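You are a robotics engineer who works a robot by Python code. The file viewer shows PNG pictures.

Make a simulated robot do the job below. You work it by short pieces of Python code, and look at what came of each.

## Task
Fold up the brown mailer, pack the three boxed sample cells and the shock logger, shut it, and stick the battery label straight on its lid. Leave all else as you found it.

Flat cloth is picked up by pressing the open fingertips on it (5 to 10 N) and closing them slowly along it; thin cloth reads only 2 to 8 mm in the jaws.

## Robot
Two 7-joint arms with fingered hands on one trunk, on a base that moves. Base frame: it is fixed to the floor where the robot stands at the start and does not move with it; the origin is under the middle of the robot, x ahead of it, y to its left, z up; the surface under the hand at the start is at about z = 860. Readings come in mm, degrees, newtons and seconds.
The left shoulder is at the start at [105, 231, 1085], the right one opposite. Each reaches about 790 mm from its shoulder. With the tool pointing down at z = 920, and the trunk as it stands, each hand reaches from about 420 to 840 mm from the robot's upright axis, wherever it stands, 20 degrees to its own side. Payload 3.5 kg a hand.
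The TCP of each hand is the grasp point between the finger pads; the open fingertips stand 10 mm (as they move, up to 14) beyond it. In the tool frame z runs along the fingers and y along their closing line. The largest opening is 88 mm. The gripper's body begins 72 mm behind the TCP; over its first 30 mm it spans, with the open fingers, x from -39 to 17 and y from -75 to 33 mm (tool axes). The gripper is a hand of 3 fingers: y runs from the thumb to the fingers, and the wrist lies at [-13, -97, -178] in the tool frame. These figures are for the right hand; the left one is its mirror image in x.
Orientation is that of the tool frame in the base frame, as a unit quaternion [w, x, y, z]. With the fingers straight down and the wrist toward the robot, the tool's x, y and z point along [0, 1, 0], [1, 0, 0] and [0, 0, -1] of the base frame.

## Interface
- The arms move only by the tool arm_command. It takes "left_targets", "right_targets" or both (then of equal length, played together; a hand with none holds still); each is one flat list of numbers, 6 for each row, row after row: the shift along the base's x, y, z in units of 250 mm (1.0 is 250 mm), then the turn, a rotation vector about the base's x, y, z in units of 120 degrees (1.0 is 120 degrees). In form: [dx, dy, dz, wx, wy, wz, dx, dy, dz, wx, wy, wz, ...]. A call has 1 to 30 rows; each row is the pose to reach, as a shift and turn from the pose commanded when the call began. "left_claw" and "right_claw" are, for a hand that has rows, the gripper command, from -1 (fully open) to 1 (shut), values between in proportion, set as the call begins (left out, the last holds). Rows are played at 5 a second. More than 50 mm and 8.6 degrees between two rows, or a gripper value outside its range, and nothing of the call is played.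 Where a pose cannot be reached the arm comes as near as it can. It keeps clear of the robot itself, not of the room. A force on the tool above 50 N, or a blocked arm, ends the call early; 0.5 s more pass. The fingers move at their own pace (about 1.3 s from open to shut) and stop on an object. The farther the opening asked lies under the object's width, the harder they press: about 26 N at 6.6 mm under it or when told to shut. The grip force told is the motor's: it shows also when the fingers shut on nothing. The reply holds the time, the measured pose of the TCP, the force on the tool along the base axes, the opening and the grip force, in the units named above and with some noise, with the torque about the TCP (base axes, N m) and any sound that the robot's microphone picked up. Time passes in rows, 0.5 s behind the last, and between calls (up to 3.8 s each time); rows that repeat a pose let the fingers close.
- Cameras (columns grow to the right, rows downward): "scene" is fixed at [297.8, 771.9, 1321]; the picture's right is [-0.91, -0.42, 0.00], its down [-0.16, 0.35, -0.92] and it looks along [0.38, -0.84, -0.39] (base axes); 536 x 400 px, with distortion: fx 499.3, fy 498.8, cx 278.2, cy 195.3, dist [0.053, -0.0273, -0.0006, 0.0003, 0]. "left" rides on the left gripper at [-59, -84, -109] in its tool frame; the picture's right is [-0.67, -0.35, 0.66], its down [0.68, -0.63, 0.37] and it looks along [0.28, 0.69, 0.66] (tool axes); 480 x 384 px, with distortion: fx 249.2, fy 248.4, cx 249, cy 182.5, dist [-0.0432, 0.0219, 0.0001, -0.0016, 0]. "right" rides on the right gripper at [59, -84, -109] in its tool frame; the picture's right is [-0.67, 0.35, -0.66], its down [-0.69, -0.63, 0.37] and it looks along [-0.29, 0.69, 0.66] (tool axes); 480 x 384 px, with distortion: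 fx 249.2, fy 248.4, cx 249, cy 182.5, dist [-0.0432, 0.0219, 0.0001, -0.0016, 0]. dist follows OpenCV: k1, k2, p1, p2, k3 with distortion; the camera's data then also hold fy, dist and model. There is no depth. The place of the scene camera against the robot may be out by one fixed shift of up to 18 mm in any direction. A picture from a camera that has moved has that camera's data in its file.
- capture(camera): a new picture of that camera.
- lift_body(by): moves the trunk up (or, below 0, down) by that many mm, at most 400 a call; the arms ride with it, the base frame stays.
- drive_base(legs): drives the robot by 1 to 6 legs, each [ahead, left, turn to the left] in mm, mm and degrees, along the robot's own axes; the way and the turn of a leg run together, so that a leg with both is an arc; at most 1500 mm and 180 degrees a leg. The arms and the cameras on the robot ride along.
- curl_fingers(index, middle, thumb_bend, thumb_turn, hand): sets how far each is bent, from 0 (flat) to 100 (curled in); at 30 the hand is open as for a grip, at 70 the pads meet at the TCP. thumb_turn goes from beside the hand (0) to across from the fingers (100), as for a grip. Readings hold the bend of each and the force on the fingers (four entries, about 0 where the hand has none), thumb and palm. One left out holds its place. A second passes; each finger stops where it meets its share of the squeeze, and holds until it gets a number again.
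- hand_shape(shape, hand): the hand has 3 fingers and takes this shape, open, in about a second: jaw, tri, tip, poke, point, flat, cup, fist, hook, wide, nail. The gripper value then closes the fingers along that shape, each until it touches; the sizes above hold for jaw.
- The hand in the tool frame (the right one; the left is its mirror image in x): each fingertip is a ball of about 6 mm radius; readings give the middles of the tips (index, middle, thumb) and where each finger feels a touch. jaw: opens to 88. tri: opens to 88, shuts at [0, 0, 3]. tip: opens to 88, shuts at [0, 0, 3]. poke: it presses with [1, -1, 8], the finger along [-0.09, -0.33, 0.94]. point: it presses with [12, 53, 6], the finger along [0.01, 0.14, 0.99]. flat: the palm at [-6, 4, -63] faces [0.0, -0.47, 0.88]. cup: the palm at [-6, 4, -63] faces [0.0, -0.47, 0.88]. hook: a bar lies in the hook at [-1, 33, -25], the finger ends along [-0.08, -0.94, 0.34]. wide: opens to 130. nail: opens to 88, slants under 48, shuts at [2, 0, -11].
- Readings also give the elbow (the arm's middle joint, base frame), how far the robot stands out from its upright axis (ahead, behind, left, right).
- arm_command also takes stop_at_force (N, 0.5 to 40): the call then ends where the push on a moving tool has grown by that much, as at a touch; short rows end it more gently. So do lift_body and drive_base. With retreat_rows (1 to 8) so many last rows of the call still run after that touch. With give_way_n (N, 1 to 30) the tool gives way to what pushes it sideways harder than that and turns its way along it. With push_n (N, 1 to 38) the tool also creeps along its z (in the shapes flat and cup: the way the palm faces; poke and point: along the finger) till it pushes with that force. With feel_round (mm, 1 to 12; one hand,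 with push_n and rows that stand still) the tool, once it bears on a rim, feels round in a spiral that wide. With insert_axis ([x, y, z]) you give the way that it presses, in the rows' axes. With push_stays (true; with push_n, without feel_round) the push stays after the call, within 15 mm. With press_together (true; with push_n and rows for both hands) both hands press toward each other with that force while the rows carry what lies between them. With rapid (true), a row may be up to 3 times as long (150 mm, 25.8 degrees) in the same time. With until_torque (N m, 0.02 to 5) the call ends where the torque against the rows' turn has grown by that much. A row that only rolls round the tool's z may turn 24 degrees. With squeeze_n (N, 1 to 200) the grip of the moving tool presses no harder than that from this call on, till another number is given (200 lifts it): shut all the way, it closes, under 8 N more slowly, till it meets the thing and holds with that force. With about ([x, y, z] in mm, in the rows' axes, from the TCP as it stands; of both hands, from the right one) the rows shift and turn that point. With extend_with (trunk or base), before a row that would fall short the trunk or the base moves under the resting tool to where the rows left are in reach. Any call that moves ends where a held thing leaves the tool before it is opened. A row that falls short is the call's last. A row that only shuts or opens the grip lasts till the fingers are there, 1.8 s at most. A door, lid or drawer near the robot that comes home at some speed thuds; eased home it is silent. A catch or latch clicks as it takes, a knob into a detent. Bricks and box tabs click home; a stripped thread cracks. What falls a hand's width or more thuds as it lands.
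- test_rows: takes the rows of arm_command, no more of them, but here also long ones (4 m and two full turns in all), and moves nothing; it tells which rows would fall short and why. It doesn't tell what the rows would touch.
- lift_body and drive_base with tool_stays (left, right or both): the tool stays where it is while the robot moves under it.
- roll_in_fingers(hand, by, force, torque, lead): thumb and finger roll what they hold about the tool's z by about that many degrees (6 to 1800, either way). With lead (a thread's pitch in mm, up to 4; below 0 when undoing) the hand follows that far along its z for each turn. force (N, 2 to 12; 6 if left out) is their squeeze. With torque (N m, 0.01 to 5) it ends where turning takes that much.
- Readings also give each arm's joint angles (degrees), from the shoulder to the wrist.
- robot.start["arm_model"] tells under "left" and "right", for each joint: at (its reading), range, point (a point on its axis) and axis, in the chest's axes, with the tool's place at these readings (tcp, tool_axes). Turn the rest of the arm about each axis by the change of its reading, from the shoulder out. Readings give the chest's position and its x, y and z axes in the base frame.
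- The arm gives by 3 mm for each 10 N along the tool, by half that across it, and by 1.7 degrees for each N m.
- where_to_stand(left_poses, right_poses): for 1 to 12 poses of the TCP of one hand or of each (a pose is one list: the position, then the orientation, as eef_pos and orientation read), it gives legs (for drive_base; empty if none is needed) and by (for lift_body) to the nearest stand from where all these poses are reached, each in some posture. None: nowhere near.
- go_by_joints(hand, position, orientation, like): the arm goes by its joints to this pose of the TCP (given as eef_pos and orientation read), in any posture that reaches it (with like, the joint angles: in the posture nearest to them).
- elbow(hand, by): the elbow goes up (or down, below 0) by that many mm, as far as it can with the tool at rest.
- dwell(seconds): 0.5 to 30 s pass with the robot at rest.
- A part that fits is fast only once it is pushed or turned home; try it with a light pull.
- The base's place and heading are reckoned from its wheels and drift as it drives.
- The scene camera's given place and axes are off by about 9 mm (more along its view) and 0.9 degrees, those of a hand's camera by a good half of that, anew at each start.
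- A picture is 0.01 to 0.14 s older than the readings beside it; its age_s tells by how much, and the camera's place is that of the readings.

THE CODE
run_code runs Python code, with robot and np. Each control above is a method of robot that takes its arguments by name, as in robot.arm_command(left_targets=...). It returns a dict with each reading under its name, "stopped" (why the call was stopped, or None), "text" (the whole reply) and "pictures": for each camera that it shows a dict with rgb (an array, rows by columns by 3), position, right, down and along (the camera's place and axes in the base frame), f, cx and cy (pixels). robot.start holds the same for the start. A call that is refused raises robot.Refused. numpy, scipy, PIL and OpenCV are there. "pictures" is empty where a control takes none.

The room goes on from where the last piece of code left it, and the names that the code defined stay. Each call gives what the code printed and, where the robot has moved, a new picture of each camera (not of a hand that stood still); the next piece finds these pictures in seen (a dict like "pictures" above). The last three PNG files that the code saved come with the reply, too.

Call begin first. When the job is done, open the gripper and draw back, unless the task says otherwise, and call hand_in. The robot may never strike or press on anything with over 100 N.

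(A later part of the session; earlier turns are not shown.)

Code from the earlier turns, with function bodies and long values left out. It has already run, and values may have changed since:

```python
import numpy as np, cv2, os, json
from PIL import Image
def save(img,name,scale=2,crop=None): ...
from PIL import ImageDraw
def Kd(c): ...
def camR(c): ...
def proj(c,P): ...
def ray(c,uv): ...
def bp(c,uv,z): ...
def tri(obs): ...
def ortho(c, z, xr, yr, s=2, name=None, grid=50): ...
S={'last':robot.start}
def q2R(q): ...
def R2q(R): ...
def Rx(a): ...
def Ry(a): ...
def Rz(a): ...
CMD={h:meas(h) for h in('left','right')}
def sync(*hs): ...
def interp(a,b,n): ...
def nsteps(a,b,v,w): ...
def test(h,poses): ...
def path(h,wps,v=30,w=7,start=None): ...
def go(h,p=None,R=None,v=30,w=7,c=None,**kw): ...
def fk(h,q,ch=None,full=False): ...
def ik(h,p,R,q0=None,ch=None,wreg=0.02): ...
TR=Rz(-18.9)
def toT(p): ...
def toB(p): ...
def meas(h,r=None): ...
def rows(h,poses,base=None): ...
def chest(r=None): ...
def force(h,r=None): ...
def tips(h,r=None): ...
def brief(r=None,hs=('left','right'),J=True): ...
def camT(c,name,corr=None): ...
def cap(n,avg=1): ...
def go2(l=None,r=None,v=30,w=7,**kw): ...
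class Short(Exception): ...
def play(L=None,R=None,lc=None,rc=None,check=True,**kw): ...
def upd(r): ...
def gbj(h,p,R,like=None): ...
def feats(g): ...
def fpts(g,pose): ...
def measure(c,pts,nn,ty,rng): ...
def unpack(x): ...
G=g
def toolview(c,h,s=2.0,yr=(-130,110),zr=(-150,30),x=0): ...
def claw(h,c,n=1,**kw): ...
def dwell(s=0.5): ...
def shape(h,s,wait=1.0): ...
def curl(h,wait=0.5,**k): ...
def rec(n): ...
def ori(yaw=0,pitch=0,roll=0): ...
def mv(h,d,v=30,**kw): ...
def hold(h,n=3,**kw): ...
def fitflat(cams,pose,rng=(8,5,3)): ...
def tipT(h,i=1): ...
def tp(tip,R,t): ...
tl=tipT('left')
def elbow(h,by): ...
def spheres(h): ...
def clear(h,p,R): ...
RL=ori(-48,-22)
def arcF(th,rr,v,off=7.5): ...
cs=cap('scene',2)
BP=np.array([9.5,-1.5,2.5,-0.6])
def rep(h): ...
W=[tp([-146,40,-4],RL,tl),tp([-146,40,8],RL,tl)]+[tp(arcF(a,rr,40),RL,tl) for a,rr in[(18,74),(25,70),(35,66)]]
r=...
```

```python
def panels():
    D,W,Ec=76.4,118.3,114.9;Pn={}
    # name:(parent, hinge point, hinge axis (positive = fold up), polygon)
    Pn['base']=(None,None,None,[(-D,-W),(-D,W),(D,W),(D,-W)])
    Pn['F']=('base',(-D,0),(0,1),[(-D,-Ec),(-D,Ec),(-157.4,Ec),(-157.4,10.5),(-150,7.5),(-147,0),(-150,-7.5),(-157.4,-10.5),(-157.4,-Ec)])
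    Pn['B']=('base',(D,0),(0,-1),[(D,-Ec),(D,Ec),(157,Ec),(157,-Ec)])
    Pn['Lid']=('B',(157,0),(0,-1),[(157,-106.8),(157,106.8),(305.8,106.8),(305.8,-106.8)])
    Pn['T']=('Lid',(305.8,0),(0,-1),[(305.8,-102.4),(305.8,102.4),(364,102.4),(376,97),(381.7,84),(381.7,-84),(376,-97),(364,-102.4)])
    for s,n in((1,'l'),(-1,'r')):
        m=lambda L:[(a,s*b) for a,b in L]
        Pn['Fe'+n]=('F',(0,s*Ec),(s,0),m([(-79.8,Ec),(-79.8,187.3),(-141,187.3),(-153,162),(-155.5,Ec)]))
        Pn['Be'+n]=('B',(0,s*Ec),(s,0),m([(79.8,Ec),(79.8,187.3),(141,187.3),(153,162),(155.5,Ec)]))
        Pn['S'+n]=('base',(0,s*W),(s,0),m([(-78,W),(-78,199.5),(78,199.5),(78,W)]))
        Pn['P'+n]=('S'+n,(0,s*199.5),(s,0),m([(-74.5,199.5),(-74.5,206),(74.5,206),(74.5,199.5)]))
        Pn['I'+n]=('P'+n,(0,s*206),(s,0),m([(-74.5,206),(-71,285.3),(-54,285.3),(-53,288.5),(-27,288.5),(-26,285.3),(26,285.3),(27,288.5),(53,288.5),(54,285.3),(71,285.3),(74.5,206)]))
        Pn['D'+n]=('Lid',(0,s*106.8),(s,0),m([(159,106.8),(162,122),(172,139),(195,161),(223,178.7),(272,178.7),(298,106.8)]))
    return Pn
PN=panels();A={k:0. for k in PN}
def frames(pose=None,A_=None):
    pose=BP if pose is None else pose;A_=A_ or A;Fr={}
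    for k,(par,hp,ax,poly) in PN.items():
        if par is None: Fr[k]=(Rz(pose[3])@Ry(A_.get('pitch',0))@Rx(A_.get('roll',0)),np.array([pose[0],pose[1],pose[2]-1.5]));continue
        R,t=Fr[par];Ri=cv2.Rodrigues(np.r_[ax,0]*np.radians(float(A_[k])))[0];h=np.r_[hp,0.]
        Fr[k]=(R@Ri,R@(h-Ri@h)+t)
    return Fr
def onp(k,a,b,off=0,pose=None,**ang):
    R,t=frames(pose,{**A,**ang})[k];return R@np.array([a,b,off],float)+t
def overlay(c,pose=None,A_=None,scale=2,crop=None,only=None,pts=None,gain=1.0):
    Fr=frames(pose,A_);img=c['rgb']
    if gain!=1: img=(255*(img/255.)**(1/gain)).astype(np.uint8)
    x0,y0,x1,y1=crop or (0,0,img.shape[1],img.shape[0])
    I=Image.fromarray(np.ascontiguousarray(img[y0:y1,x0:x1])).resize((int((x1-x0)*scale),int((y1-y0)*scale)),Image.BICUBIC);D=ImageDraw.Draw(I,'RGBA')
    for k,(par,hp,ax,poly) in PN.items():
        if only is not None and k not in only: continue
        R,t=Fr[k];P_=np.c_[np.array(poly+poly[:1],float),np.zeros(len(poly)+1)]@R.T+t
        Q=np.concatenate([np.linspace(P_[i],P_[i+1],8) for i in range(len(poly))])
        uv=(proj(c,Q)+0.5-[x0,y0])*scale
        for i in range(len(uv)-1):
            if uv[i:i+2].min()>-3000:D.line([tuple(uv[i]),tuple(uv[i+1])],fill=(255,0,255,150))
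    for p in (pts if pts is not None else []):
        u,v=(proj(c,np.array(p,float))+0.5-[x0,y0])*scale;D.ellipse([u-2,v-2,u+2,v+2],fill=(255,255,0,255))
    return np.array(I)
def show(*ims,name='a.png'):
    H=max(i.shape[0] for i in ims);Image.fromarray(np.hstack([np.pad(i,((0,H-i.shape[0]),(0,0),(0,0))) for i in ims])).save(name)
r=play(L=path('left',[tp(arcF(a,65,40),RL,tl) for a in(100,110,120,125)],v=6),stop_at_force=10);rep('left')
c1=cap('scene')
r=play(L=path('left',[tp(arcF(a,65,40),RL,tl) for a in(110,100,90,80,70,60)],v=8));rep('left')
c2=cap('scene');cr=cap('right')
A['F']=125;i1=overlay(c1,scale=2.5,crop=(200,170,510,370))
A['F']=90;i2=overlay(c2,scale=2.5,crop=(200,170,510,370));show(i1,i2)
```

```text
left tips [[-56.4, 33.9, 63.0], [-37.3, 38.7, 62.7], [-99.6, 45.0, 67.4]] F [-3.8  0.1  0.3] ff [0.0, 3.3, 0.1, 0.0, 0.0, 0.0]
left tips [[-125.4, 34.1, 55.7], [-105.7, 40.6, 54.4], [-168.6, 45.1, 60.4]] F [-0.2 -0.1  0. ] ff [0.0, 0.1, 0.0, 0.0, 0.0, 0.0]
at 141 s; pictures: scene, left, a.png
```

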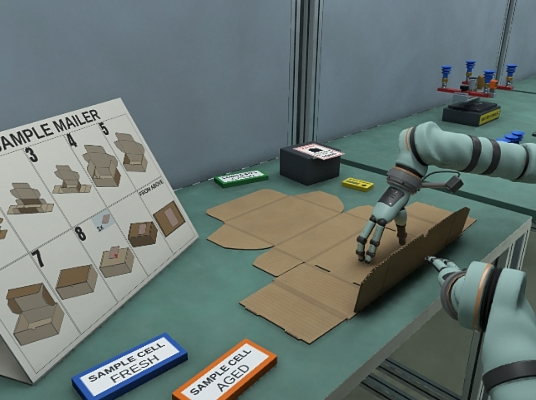

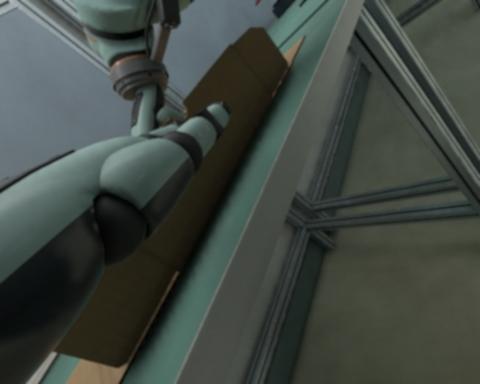

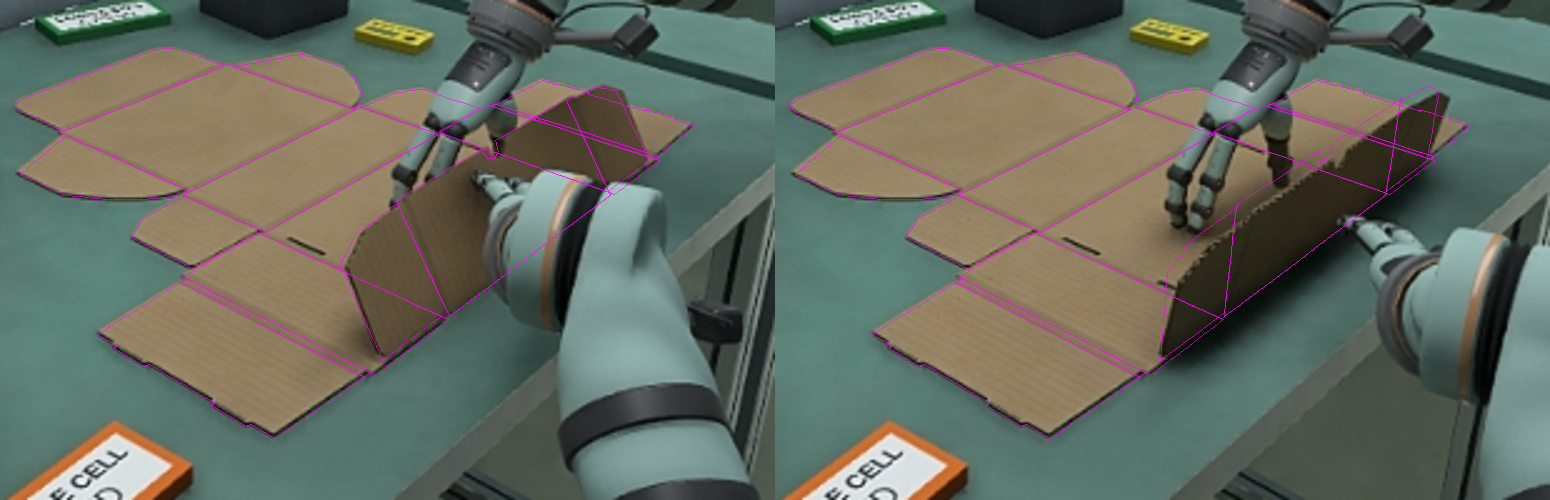

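```python
def subtree(k):
    o=[k]
    for j,v in PN.items():
        if v[0]==k:o+=subtree(j)
    return o
def outline(names,pose,A_,step=6):
    Fr=frames(pose,A_);Ps=[];Ts=[]
    for k in names:
        R,t=Fr[k];poly=np.array(PN[k][3],float);n=len(poly)
        for i in range(n):
            a,b=poly[i],poly[(i+1)%n];L=np.linalg.norm(b-a);m=int(L//step)
            if m<1: continue
            q=a+(b-a)*((np.arange(m)+.5)/m)[:,None]
            Ps.append(np.c_[q,np.zeros(m)]@R.T+t);Ts.append(np.tile(R@np.r_[(b-a)/L,0],(m,1)))
    return np.concatenate(Ps),np.concatenate(Ts)
def grads(c):
    if 'gr' not in c:
        im=np.sqrt(c['rgb'].astype(np.float32)/255)*255;im=cv2.GaussianBlur(im,(0,0),1.1)
        c['gr']=(cv2.Sobel(im,cv2.CV_32F,1,0)/8,cv2.Sobel(im,cv2.CV_32F,0,1)/8)
    return c['gr']
def escore(cams,names,pose,A_):
    Pp,T=outline(names,pose,A_);s=0
    for c in cams:
        gx,gy=grads(c);uv=proj(c,Pp);d=proj(c,Pp+T)-uv;d/=np.linalg.norm(d,axis=1,keepdims=True)+1e-9
        m=uv.astype(np.float32)[None];a=cv2.remap(gx,m[...,0],m[...,1],cv2.INTER_LINEAR)[0];b=cv2.remap(gy,m[...,0],m[...,1],cv2.INTER_LINEAR)[0]
        nrm=np.linalg.norm(-a*d[:,1:2]+b*d[:,:1],axis=1);tan=np.linalg.norm(a*d[:,:1]+b*d[:,1:2],axis=1)
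        s+=np.tanh(np.clip(nrm-tan,0,None)/12).mean()
    return s
def scan(cams,k,lo,hi,names=None,setit=True,step=1):
    names=names or subtree(k);an=np.arange(lo,hi+.1,step);sc=np.array([escore(cams,names,BP,{**A,k:a}) for a in an])
    i=sc.argmax()
    if setit:A[k]=float(an[i])
    return k,float(an[i]),round(float(sc[i]),2),round(float(np.median(sc)),2)
print(scan([c2],'F',50,130),scan([c1],'F',90,140))
dwell(20);c=cap('scene',2);print(scan([c],'F',50,130))
```

```text
('F', 81.0, 0.57, 0.26) ('F', 122.0, 0.45, 0.27)
('F', 81.0, 0.58, 0.26)
at 161 s; pictures: scene, right
```

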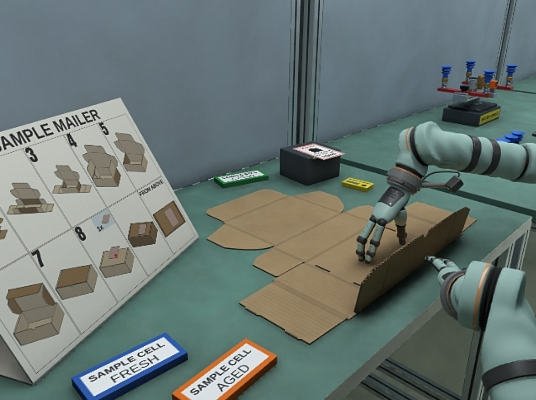

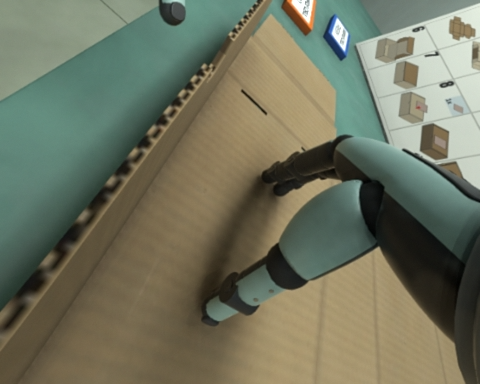

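```python
def off(h,d=(0,0,18),v=8):
    sync(h);X=path(h,[(CMD[h][0]+np.array(d,float),None)],v)
    a={h+'_targets':rows(h,X)};r=upd(robot.arm_command(**a));sync(h)
    if r['stopped']:brief(r)
    return r
def press(h,p,R,n=14,z0=24,**kw):
    go(h,[p[0],p[1],z0],R,v=20)
    r=go(h,[p[0],p[1],z0-22],v=4,stop_at_force=2)
    r=hold(h,7,push_n=n,push_stays=True);brief(r,(h,));print(tips(h).round(1).tolist())
off('right');press('right',[28,-10],ori(80,-2.5))
r=play(L=path('left',[tp(arcF(a,65,40),RL,tl) for a in(75,90,100,110,120,128,135)],v=7),stop_at_force=10);rep('left')
c1=cap('scene');print(scan([c1],'F',100,150))
r=play(L=path('left',[tp(arcF(a,65,40),RL,tl) for a in(120,110,100,90,80,70)],v=8));dwell(.5)
c2=cap('scene',2);print(scan([c2],'F',60,110))
```

```text
STOPPED stopped in row 5 (right hand): the force on the tool changed by as much as was asked; the commanded pose now lies on the row's line, as far along as the tool got
t 166.7 stopped: None
  right [ 27.1 -10.6  11.3] F [ 0.7 -3.8 13.8] open 80.5 ff [0.0, 2.0, 0.0, 0.0, 11.8, 0.0] J [62, 26, -41, 72, 100, -82, -16]
[[30.7, 39.2, 10.5], [44.9, 37.9, 9.4], [18.3, -59.7, 8.1]]
left tips [[-47.4, 33.4, 57.4], [-27.2, 38.2, 57.4], [-90.5, 44.7, 61.6]] F [-3.1 -0.7  1.4] ff [0.0, 3.0, 0.0, 0.0, 0.1, 0.0]
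('F', 132.0, 0.41, 0.23)
('F', 93.0, 0.55, 0.27)
at 175 s; pictures: scene, right, left
```

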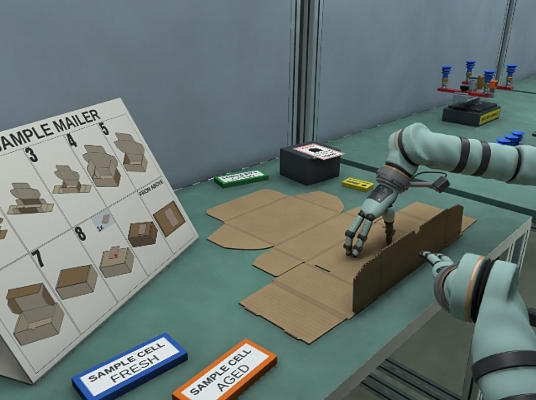

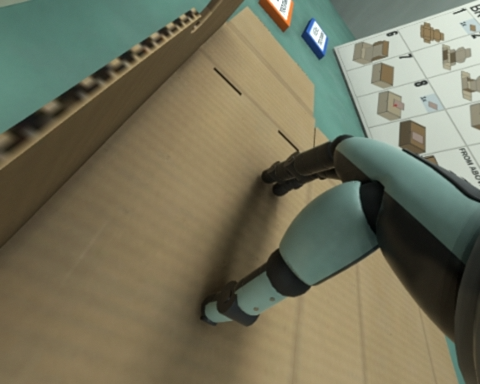

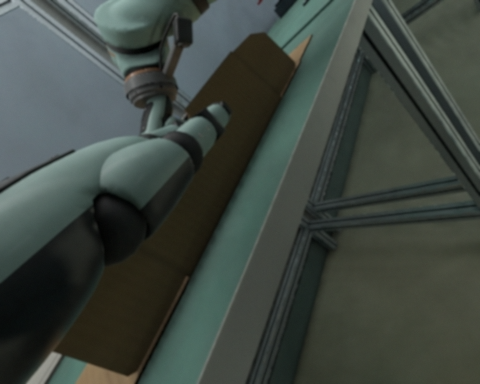

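```python
r=play(L=path('left',[tp([-120,70,70],RL,tl),tp([-120,200,110],ori(-55,-15),tl),([0,270,130],ori(-70,0))]))
off('right',(0,0,25));go('right',[50,-40,70],ori(70,0))
r=upd(robot.lift_body(by=-50,tool_stays='both'));sync()
r=upd(robot.drive_base(legs=[[80,0,0]],tool_stays='both'));sync();brief(r);print(chest()[0],r['robot x, y, heading'])
shape('left','nail');claw('left',0.2,8);print(S['last']['left_fingertips'],S['last']['left_bend'])
def fitpose(cams,names=None,rng=6,yaw=2,setit=True):
    from scipy.optimize import minimize
    global BP
    names=names or list(PN);best=None
    f=lambda y:-escore(cams,names,np.array([y[0],y[1],BP[2],y[2]]),A)
    cand=[(f([BP[0]+a,BP[1]+b,BP[3]+c]),BP[0]+a,BP[1]+b,BP[3]+c) for a in np.arange(-rng,rng+.1,2) for b in np.arange(-rng,rng+.1,2) for c in np.arange(-yaw,yaw+.1,1)]
    y0=np.array(min(cand)[1:]);s=minimize(f,y0,method='Nelder-Mead',options=dict(xatol=.05,fatol=1e-4,initial_simplex=np.vstack([y0,y0+np.diag([1,1,.4])])))
    p=np.array([s.x[0],s.x[1],BP[2],s.x[2]])
    if setit:BP=p
    return p.round(1),round(-s.fun,2)
cl,cr,cs=cap('left',2),cap('right',2),cap('scene',2)
for c in(cl,cr,cs):print(fitpose([c],setit=False,rng=4,yaw=1))
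```

```text
t 186.9 stopped: None
  left [  3.2 270.9 128.2] F [ 0.7  0.8 -0.8] open 80.4 ff [0.0, 0.0, 0.0, 0.0, 0.0, 0.0] J [44, 80, -12, 114, 135, -92, 0]
  right [ 52.2 -42.7  69.9] F [ 0.5 -0.9 -0.1] open 86.4 ff [0.0, 0.1, 0.0, 0.1, 0.0, 0.1] J [69, 44, -41, 107, 104, -89, 22]
[-413.95612779    7.83481085  243.1       ] [25.9, 107.5, -19.2]
[[-0.2, 23.4, -9.8], [6.7, -3.3, -38.8], [-1.2, -23.9, -12.1]] [63.0, 93.0, 42.0, 100.0]
(array([10.1, -7.1,  2.5, -1. ]), np.float64(0.24))
(array([13. , -2.1,  2.5, -0.6]), np.float64(0.2))
(array([ 8.8,  0. ,  2.5, -0.7]), np.float64(0.3))
at 192 s; pictures: scene, right, left
```

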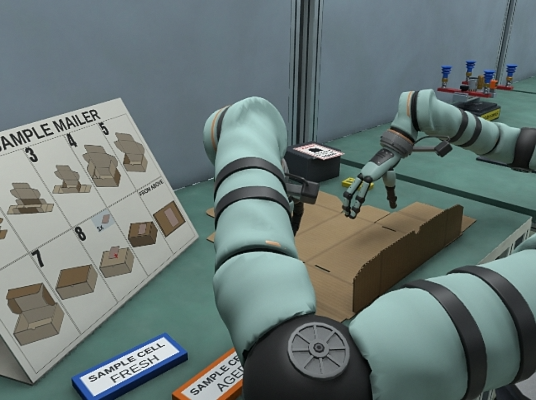

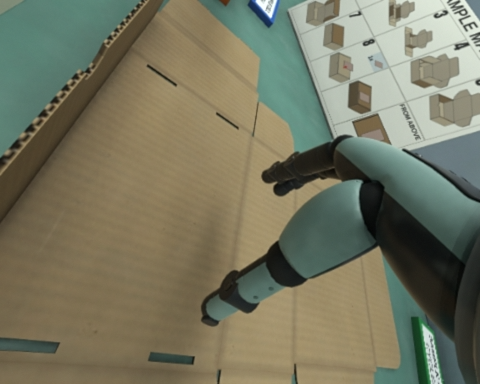

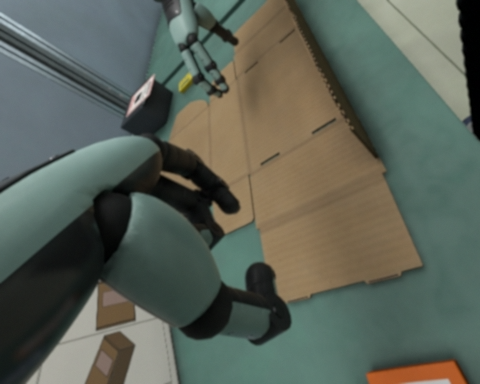

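```python
for c in(cl,cr,cs):print(fitflat([c],BP,(6,4,3)))
show(overlay(cl,scale=1.6),overlay(cr,scale=1.6))
```

```text
(array([10.49, -3.79,  2.5 , -0.74]), 38, 0.37)
(array([11.45, -2.38,  2.5 , -0.62]), 44, 0.17)
(array([10.71, -0.95,  2.5 , -0.53]), 35, 0.27)
at 192 s; pictures: a.png
```

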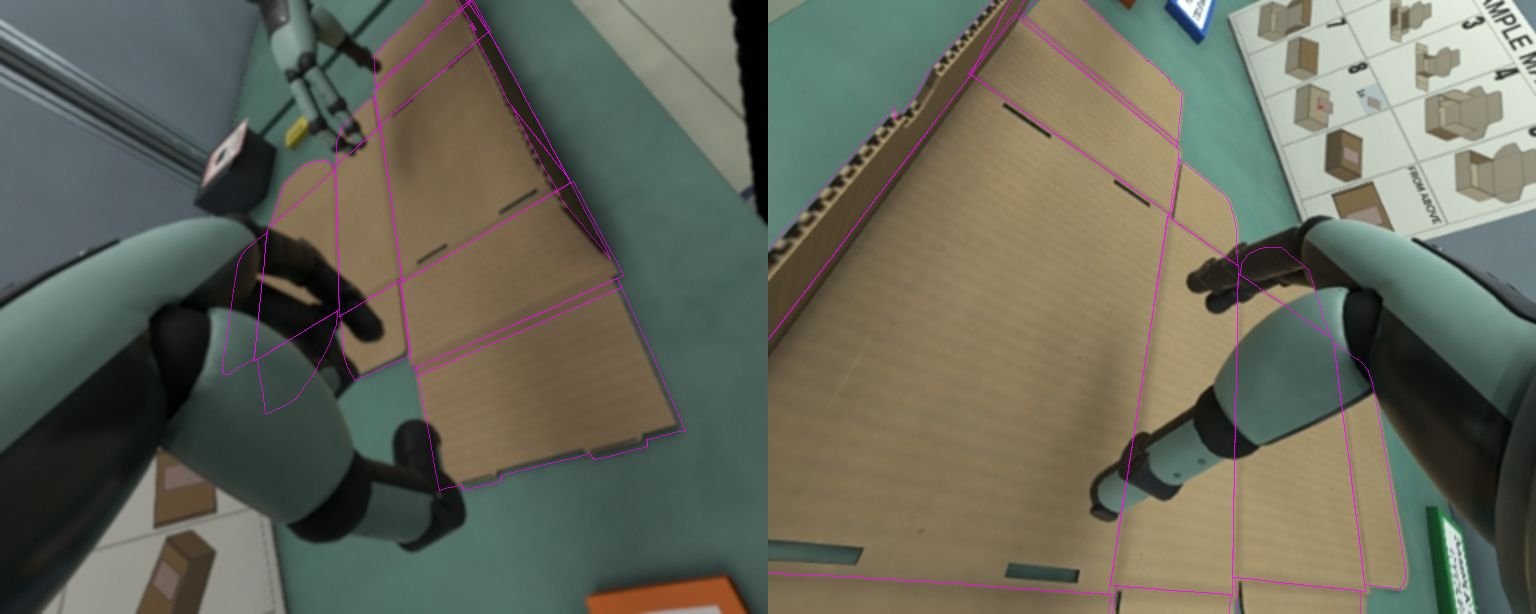

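```python
BP=np.array([11,-2.8,2.5,-0.65])
press('right',[55,-5],ori(80,-2),n=14)
curl('left',index=0,middle=0,wait=1.0);print(S['last']['left_fingertips'],S['last']['left_bend'])
tt=tipT('left',2);RL=ori(-80,3)
e=onp('Bel',118,187.3);print(e)
go('left',*tp([e[0],e[1]+18,60],RL,tt));go('left',*tp([e[0],e[1]+18,18],RL,tt),v=12)
r=go('left',*tp([e[0],e[1]+18,0],RL,tt),v=3,stop_at_force=2);rep('left');brief(None,('left',))
```

```text
STOPPED stopped in row 5 (right hand): the force on the tool changed by as much as was asked; the commanded pose now lies on the row's line, as far along as the tool got
t 197.5 stopped: None
  right [55.2 -3.9 10.7] F [ 1.4 -3.2 14.1] open 82.4 ff [0.1, 7.7, 0.1, 0.0, 6.9, 0.0] J [64, 35, -42, 98, 100, -84, 5]
[[59.2, 45.8, 10.5], [73.2, 43.2, 9.8], [45.9, -53.9, 8.1]]
[[-8.8, 76.6, -17.1], [9.5, 59.6, -5.9], [-1.6, -23.8, -12.0]] [6.0, 24.0, 42.0, 100.0]
[131.11721225 183.14930847   1.        ]
STOPPED stopped in row 5 (left hand): the force on the tool changed by as much as was asked; the commanded pose now lies on the row's line, as far along as the tool got
left tips [[137.8, 95.4, 12.5], [157.6, 91.8, 7.9], [128.7, 202.5, 8.8]] F [-0.4 -0.1  2.3] ff [0.0, 1.4, 0.0, 0.1, 0.0, 0.1]
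t 205.5 stopped: None
  left [133.5 178.5  -5. ] F [-0.2  0.2  0.2] open 90.9 ff [0.0, 1.4, 0.0, 0.1, 0.0, 0.1] J [62, 45, -33, 78, 116, -95, -19]
at 205 s; pictures: scene, right, left
```

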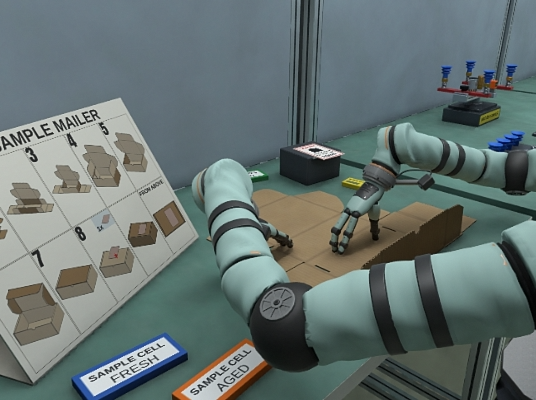

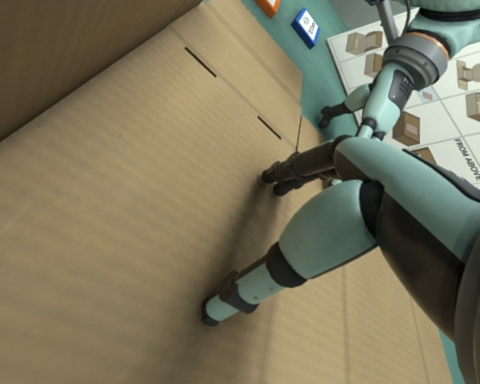

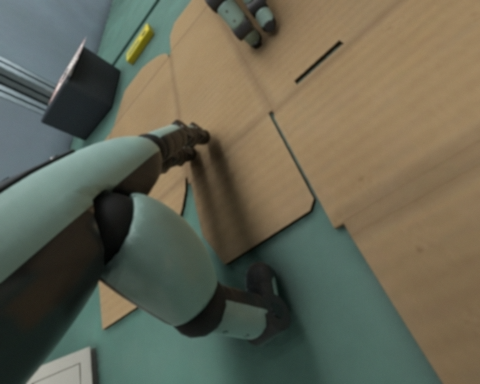

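```python
mv('left',[0,0,10],v=5)
curl('left',index=0,middle=0,wait=1.0);print(S['last']['left_fingertips'],S['last']['left_bend'])
tt=tipT('left',2);RL=ori(-80,-1)
go('left',*tp([e[0],e[1]+16,15],RL,tt),v=8)
r=go('left',*tp([e[0],e[1]+16,0],RL,tt),v=2,stop_at_force=2);rep('left')
r=hold('left',5,push_n=3);rep('left')
c=cap('right',2);save(c['rgb'],'a.png',6,(270,60,400,170))
```

```text
[[-10.3, 81.7, -21.0], [9.3, 88.8, -16.4], [-0.5, -25.1, -12.8]] [1.0, 0.0, 38.0, 100.0]
STOPPED stopped in row 6 (left hand): the force on the tool changed by as much as was asked; the commanded pose now lies on the row's line, as far along as the tool got
left tips [[140.3, 93.4, 17.7], [160.8, 89.8, 13.2], [131.1, 198.7, 6.8]] F [-0.3 -0.3  0.8] ff [0.1, 0.0, 0.0, 0.1, 1.0, 0.1]
left tips [[140.3, 93.5, 17.7], [160.8, 89.9, 13.1], [130.9, 198.7, 6.6]] F [-0.7  0.1  3.1] ff [0.0, 0.0, 0.1, 0.0, 2.9, 0.0]
at 213 s; pictures: scene, right, left, a.png
```

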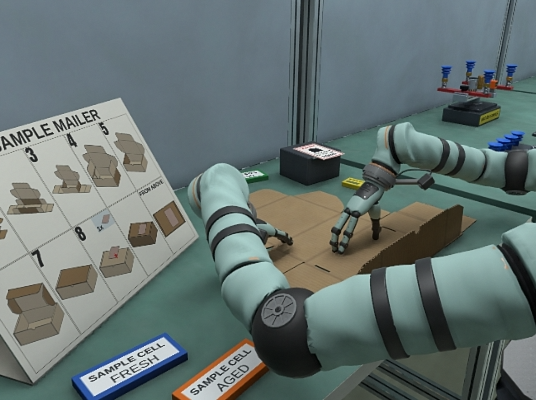

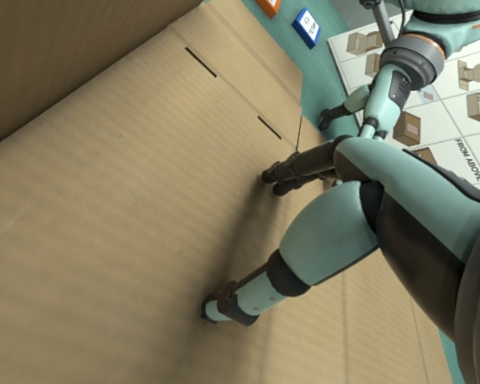

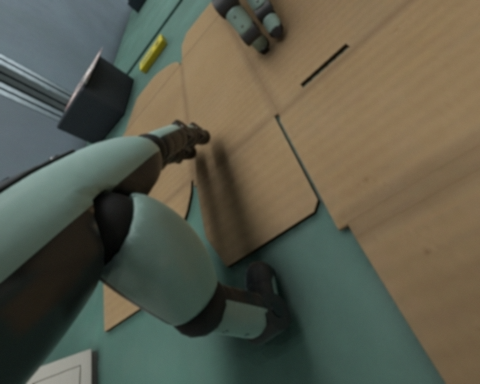

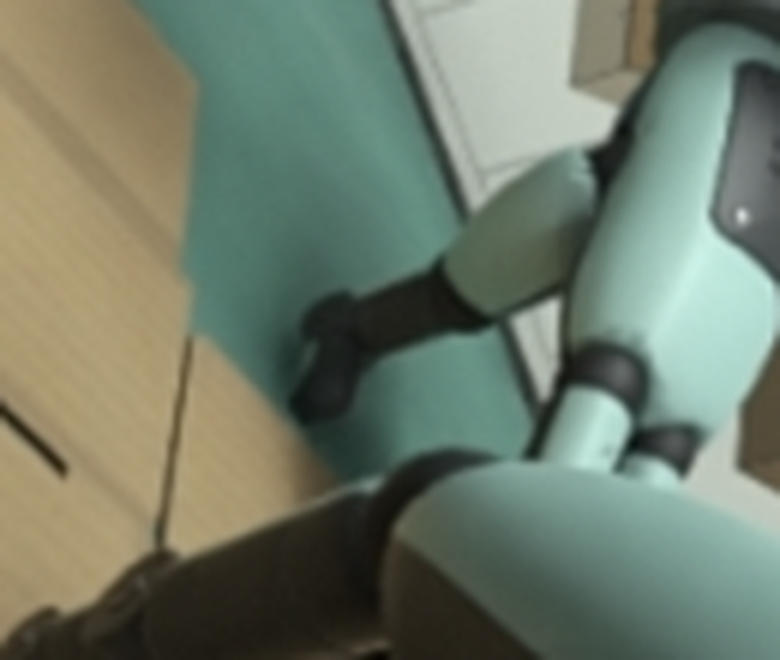

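```python
for i in range(6):
    r=mv('left',[0,-4,0],v=1.5,push_n=3)
    print(tips('left')[2].round(1),force('left').round(1),r['left_finger forces'],r['left_bend'])
    if abs(force('left')[1])>6:break
c=cap('right',2);save(c['rgb'],'a.png',6,(250,60,380,170))
```

```text
[130.4 196.6   6.6] [-0.5  1.2  3.5] [0.1, 0.0, 0.1, 0.0, 3.0, 0.0] [1.0, 0.0, 38.0, 100.0]
[131.2 194.    7. ] [0.8 1.7 2.3] [0.1, 0.0, 0.0, 0.1, 3.0, 0.0] [1.0, 0.0, 38.0, 100.0]
[132.2 190.    7.5] [0.  0.9 2.6] [0.0, 0.1, 0.2, 0.1, 3.7, 0.1] [1.0, 0.0, 38.0, 100.0]
[131.2 187.4   8.9] [-1.2  3.5  3.3] [0.0, 0.0, 0.0, 0.1, 6.1, 0.0] [1.0, 0.0, 38.0, 100.0]
[132.1 187.6   8.2] [0.5 8.6 3.4] [0.1, 0.0, 0.0, 0.0, 10.0, 0.0] [1.0, 0.0, 38.0, 100.0]
at 221 s; pictures: scene, left, a.png
```

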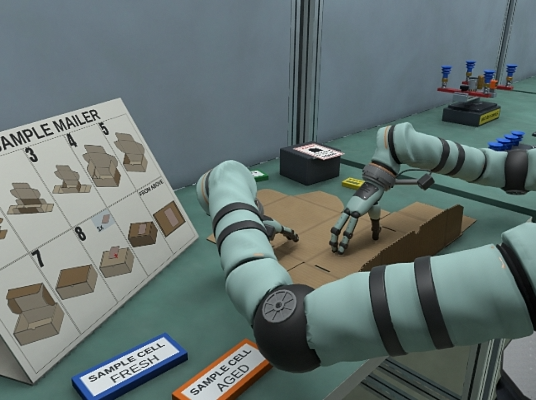

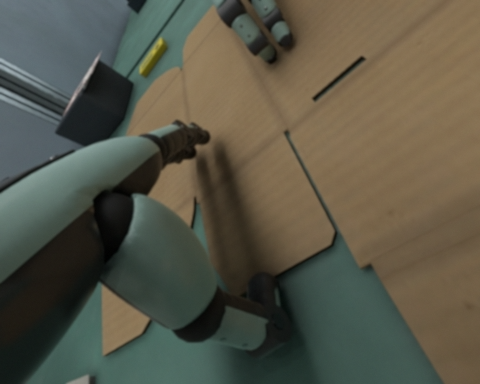

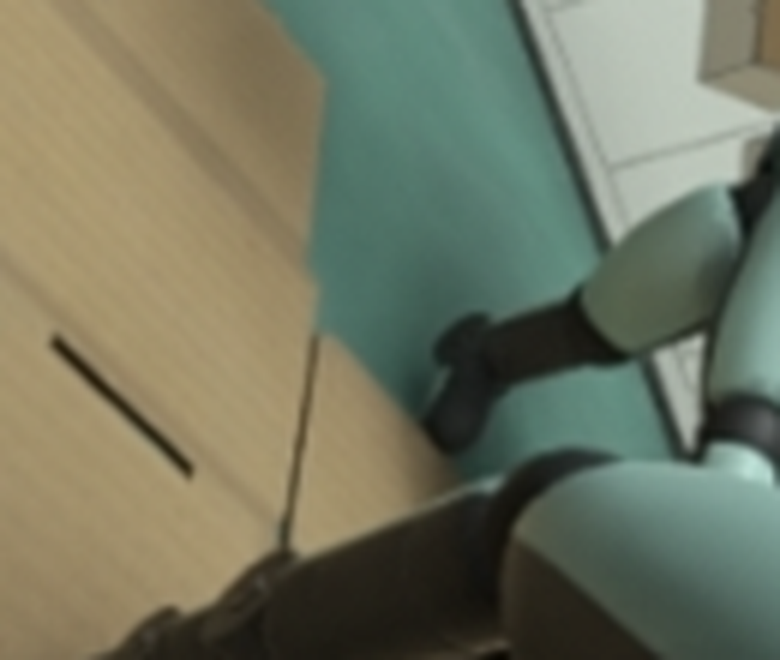

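```python
for i in range(3):
    r=mv('left',[0,0,3],v=1.0)
    print(tips('left')[2].round(1),force('left').round(1),r['left_finger forces'],r['left_bend'])
c=cap('right',2);save(c['rgb'],'a.png',6,(250,60,380,170))
```

```text
[131.4 186.3   7.4] [ 0.1  5.1 -0.8] [0.0, 0.0, 0.0, 0.0, 6.4, 0.1] [1.0, 0.0, 38.0, 100.0]
!! left off by [-1.2 -2.2 -4.2] 0.2
[130.8 185.4   9.9] [ 1.2  6.2 -0.3] [0.0, 0.0, 0.0, 0.1, 5.9, 0.0] [1.0, 0.0, 38.0, 100.0]
!! left off by [-1.7 -1.6 -3.4] 0.2
[131.6 186.5  13.7] [2.2 4.8 0.8] [0.1, 0.0, 0.0, 0.0, 5.9, 0.1] [1.0, 0.0, 38.0, 100.0]
at 226 s; pictures: scene, left, a.png
```

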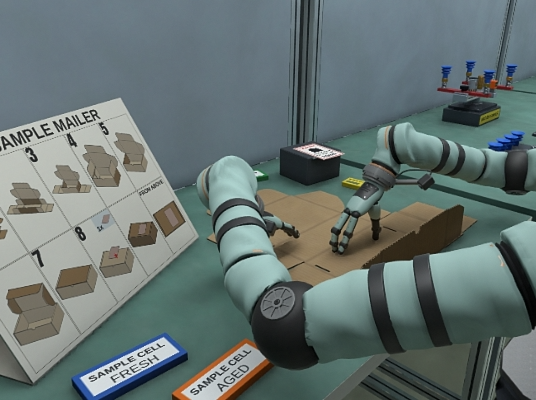

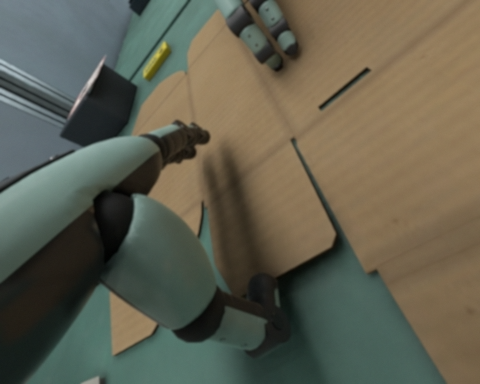

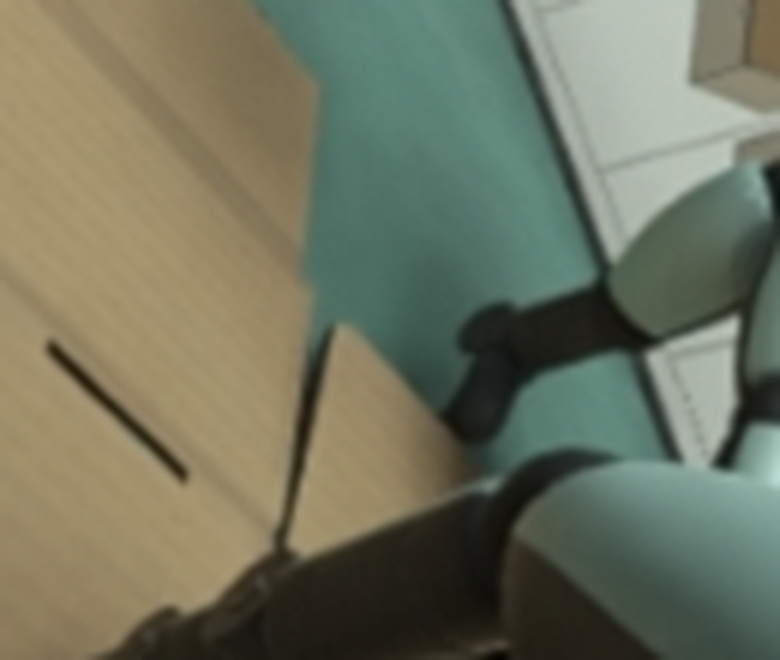

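```python
def relpath(h,ds,v=3):
    p0,R0=CMD[h];return path(h,[(p0+np.array(d,float),R0) for d in ds],v)
def pl(h,X,**kw): return play(L=X,**kw) if h=='left' else play(R=X,**kw)
a0=np.arcsin(9/71.)
prev=a0
for seg in([15,22,30],[38,46,54],[60,66]):
    ds=[(0,71*(np.cos(np.radians(a))-np.cos(prev)),71*(np.sin(np.radians(a))-np.sin(prev))) for a in seg]
    r=pl('left',relpath('left',ds,4),stop_at_force=8);prev=np.radians(seg[-1]);rep('left')
c=cap('right',2);save(c['rgb'],'a.png',4,(200,20,400,190))
```

```text
left tips [[139.9, 67.8, 53.2], [160.5, 64.2, 48.6], [132.1, 178.7, 41.5]] F [0.7 6.9 2.7] ff [0.0, 0.1, 0.1, 0.0, 7.4, 0.0]
left tips [[138.7, 46.6, 76.5], [159.2, 43.0, 72.0], [130.1, 156.3, 66.7]] F [0.5 5.6 6. ] ff [0.0, 0.1, 0.1, 0.0, 8.4, 0.0]
left tips [[139.3, 33.6, 85.9], [159.9, 30.0, 81.4], [129.9, 143.2, 75.4]] F [-0.5  4.4  7.1] ff [0.1, 0.0, 0.0, 0.1, 8.5, 0.1]
at 235 s; pictures: scene, left, a.png
```

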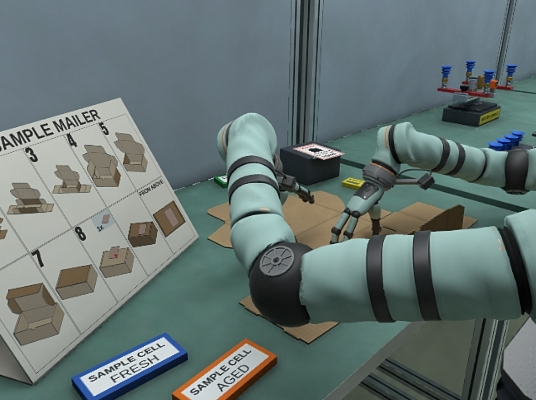

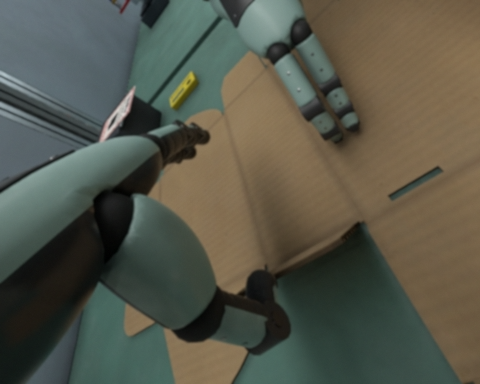

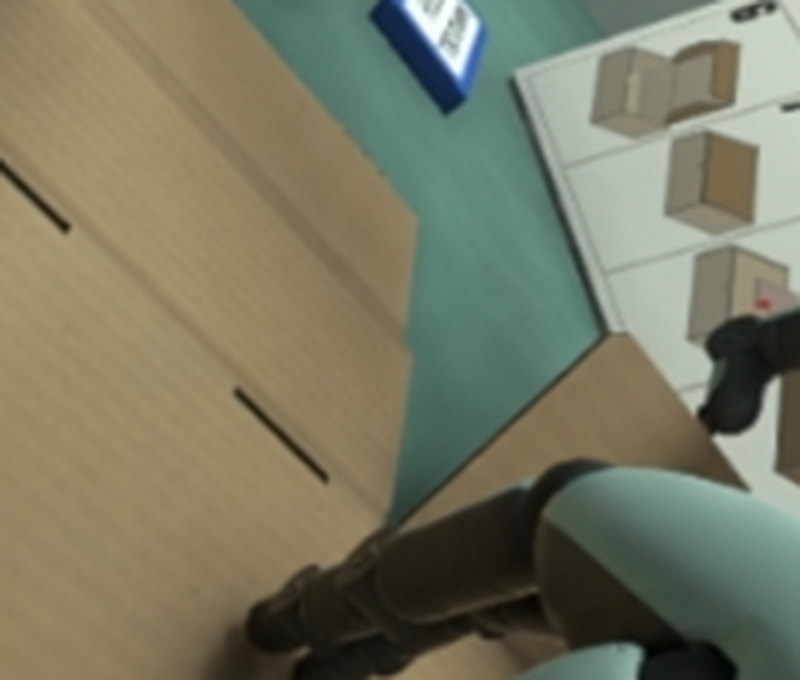

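```python
seg=[55,45,35]
ds=[(0,71*(np.cos(np.radians(a))-np.cos(prev)),71*(np.sin(np.radians(a))-np.sin(prev))) for a in seg]
ds+=[np.array(ds[-1])+[0,8,5],np.array(ds[-1])+[0,25,15],np.array(ds[-1])+[0,50,50]]
r=pl('left',relpath('left',ds,6));dwell(.5);sync('left');brief()
cl,cr=cap('left',2),cap('right',2)
print(scan([cl,cr],'Bel',0,60),fitflat([cl,cr],BP,(4,3)))
show(overlay(cl,scale=1.4),overlay(cr,scale=1.4))
```

```text
t 242.6 stopped: None
  left [137.  194.1  86.4] F [ 0.2 -0.5  0.7] open 91.1 ff [0.0, 0.0, 0.1, 0.1, 0.0, 0.0] J [69, 52, -32, 79, 128, -101, -14]
  right [54.4 -4.9 11.9] F [ 1.4 -2.4 15. ] open 78.5 ff [0.0, 4.9, 0.1, 0.1, 10.5, 0.0] J [65, 36, -43, 98, 100, -84, 5]
('Bel', 36.0, 0.64, 0.42) (array([12.77, -3.99,  2.5 , -0.55]), 56, 0.96)
at 243 s; pictures: scene, left, a.png
```

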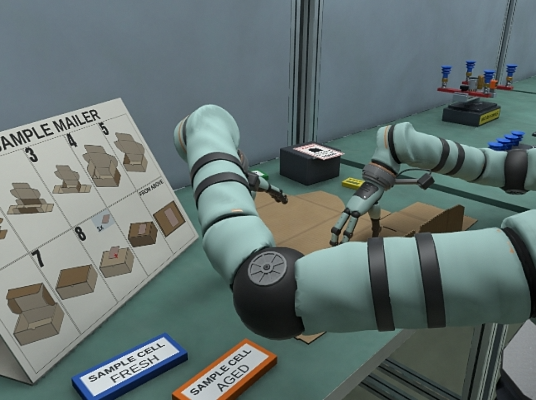

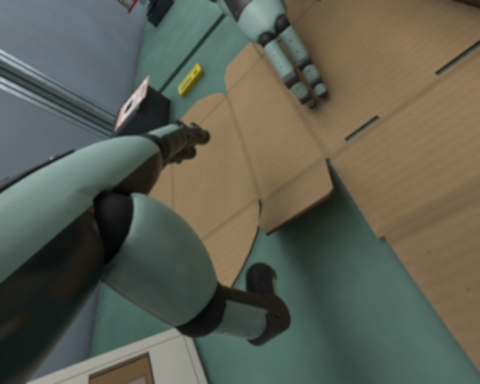

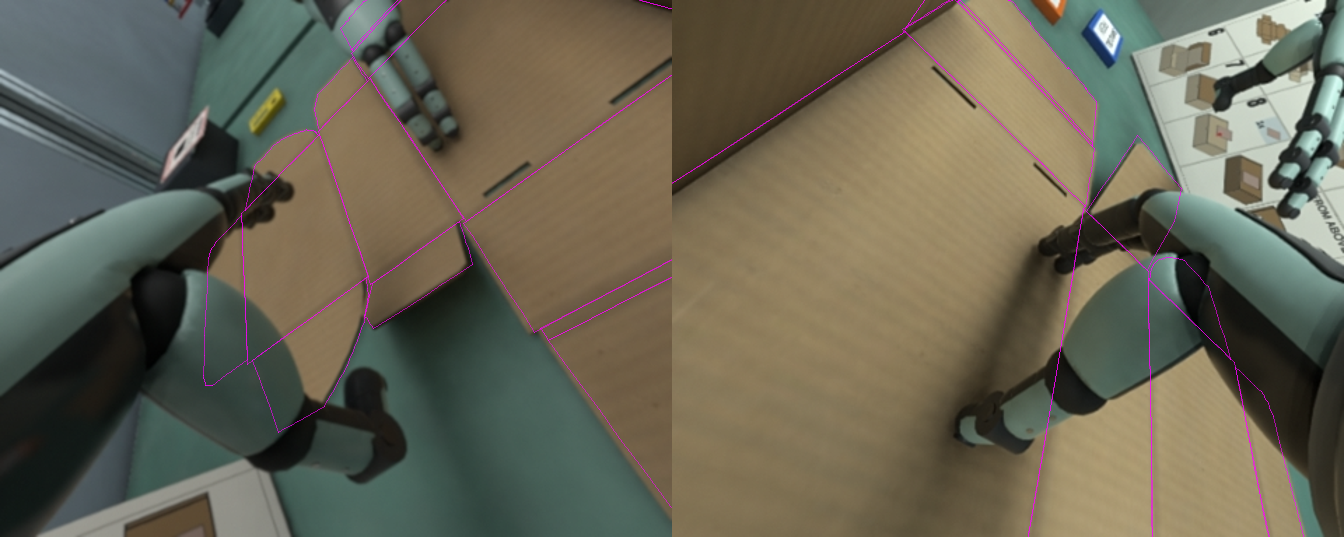

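```python
BP=np.array([12,-3.5,2.5,-0.6]);A['Bel']=35
def flat(h):
    shape(h,'flat',0.5);curl(h,index=0,middle=0,thumb_bend=0,thumb_turn=0,wait=0.5);curl(h,index=0,middle=0,thumb_bend=0,thumb_turn=0,wait=0.5)
    print(S['last'][h+'_fingertips'],S['last'][h+'_bend'])
mv('left',[0,60,10]);flat('left')
off('right',(0,0,15));claw('right',-0.5,4)
press('right',[-16,-5],ori(50,-1.5),n=20)
ti=tipT('left',0);RL=ori(-90,-15)
def bw(th,rr,b,off_=8): return onp('B',76.4+rr,b,-off_,B=th)
X=path('left',[tp([143,205,60],RL,ti),tp([143,195,10],RL,ti)],v=20)
print(clear('left',*X[-1]));r=pl('left',X);brief();print(tips('left').round(1))
```

```text
[[-10.3, 81.7, -21.0], [9.3, 88.8, -16.4], [-89.9, -38.8, -74.7]] [1.0, 0.0, 3.0, 0.0]
STOPPED stopped in row 5 (right hand): the force on the tool changed by as much as was asked; the commanded pose now lies on the row's line, as far along as the tool got
t 258.7 stopped: None
  right [-17.3  -3.4  12.4] F [ 0.   1.2 19. ] open 63.3 ff [0.3, 0.5, 0.1, 0.1, 19.1, 0.1] J [62, 40, -50, 124, 76, -93, 62]
[[1.0, 25.9, 9.3], [14.4, 20.2, 10.0], [-42.2, -33.6, 9.8]]
[32, 48, 27, 47, 60, 26, 25, 29, 29]
t 261.6 stopped: None
  left [151.8 266.7 -32.2] F [ 0.8  0.4 -0.2] open 138.2 ff [0.1, 0.0, 0.0, 0.0, 0.0, 0.0] J [60, 44, -23, 48, 138, -109, -52]
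  right [-17.3  -3.3  12.2] F [-0.6 -0.  18.4] open 63.5 ff [0.0, 1.8, 0.0, 0.0, 17.1, 0.0] J [62, 40, -50, 124, 76, -93, 62]
[[141.1 193.2   9. ]
 [160.6 185.1   6.5]
 [ 61.9 323.8  29.7]]
at 262 s; pictures: scene, right, left
```

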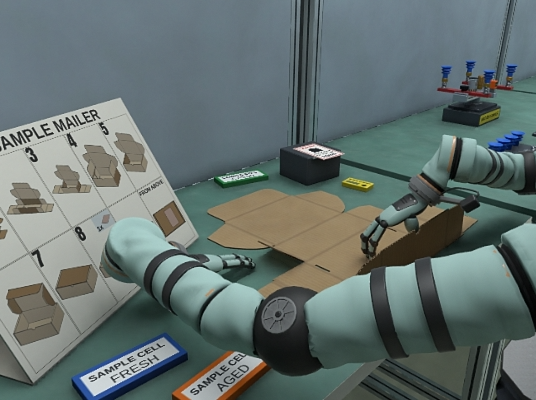

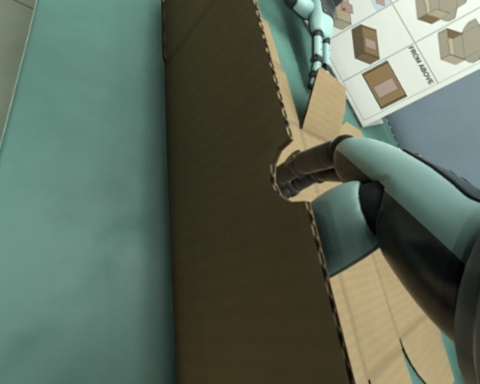

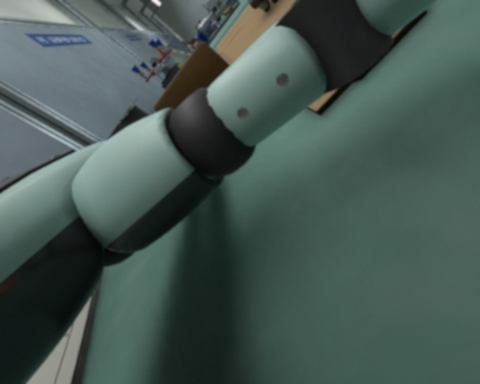

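```python
r=pl('left',path('left',[tp([145,190,12],RL,ti),tp([146,140,11.5],RL,ti)],v=8),stop_at_force=6);rep('left')
r=pl('left',path('left',[tp([147,98,11.5],RL,ti)],v=5),stop_at_force=6);rep('left')
if not r['stopped']:
    r=pl('left',path('left',[tp(bw(a,62,101),RL,ti) for a in(20,30,40,48)],v=5),stop_at_force=8);rep('left');rep('right')
```

```text
left tips [[144.0, 137.5, 11.2], [164.0, 129.2, 7.3], [64.8, 268.0, 32.0]] F [ 0.2  0.2 -0.3] ff [0.0, 0.0, 0.0, 0.0, 0.0, 0.1]
STOPPED stopped in row 8 (left hand): the force on the tool changed by as much as was asked; the commanded pose now lies on the row's line, as far along as the tool got
left tips [[144.2, 112.3, 9.7], [164.3, 103.1, 7.8], [65.1, 243.4, 31.4]] F [-1.   2.5 -2.3] ff [0.0, 3.5, 0.0, 0.0, 0.0, 0.1]
at 267 s; pictures: scene, left
```

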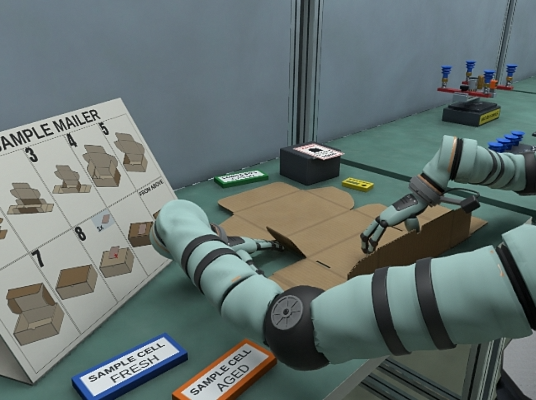

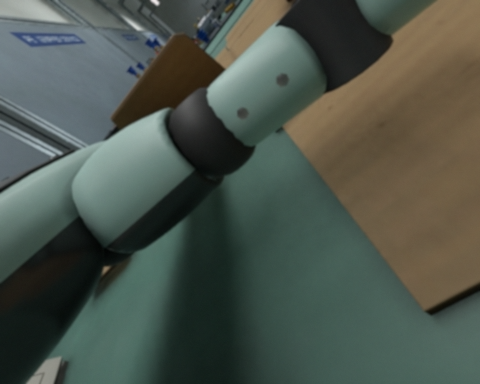

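```python
from scipy.optimize import minimize
def fitall(cams,ks,names=None,fitp=True,tries=12,sp=(4,4,2),sa=5,setit=True):
    global BP
    names=names or list(PN);rs=np.random.RandomState(0)
    def un(y): return (np.array([y[0],y[1],BP[2],y[2]]) if fitp else BP),{**A,**dict(zip(ks,y[3:]))}
    f=lambda y:-escore(cams,names,*un(y))
    y0=np.r_[BP[[0,1,3]],[A.get(k,0) for k in ks]];sg=np.r_[np.array(sp)*fitp+1e-3,[sa]*len(ks)]
    ys=[y0]+[y0+rs.randn(len(y0))*sg for i in range(250)];ys.sort(key=f);best=None
    for y in ys[:tries//3]:
        s=minimize(f,y,method='Nelder-Mead',options=dict(xatol=.1,fatol=1e-3,initial_simplex=np.vstack([y,y+np.diag(sg/2)])))
        if best is None or s.fun<best.fun:best=s
    p,a=un(best.x)
    if setit:BP=p;A.update(a)
    return p.round(1),{k:round(float(a[k]),1) for k in ks},round(-best.fun,2)
cs,cr=cap('scene',2),cap('right',2)
A['B']=10;A['Lid']=-5
print(fitall([cs,cr],['B','Lid','Bel']));brief()
show(overlay(cs,scale=2.6,crop=(190,160,510,360)),overlay(cr,scale=1.35))
```

```text
(array([10.6, -9. ,  2.5, -5.3]), {'B': 7.5, 'Lid': -4.8, 'Bel': 51.6}, np.float64(0.49))
t 267.4 stopped: None
  left [155.  185.9 -31.3] F [-1.9  2.1 -2.2] open 138.5 ff [0.0, 3.5, 0.0, 0.0, 0.0, 0.1] J [61, 38, -25, 56, 130, -100, -47]
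  right [-16.3  -5.2  11.8] F [ 1.  -2.  18.6] open 66.4 ff [1.0, 5.2, 0.1, 0.1, 12.8, 0.0] J [61, 40, -50, 125, 75, -92, 62]
  >> taken
at 268 s; pictures: a.png
```

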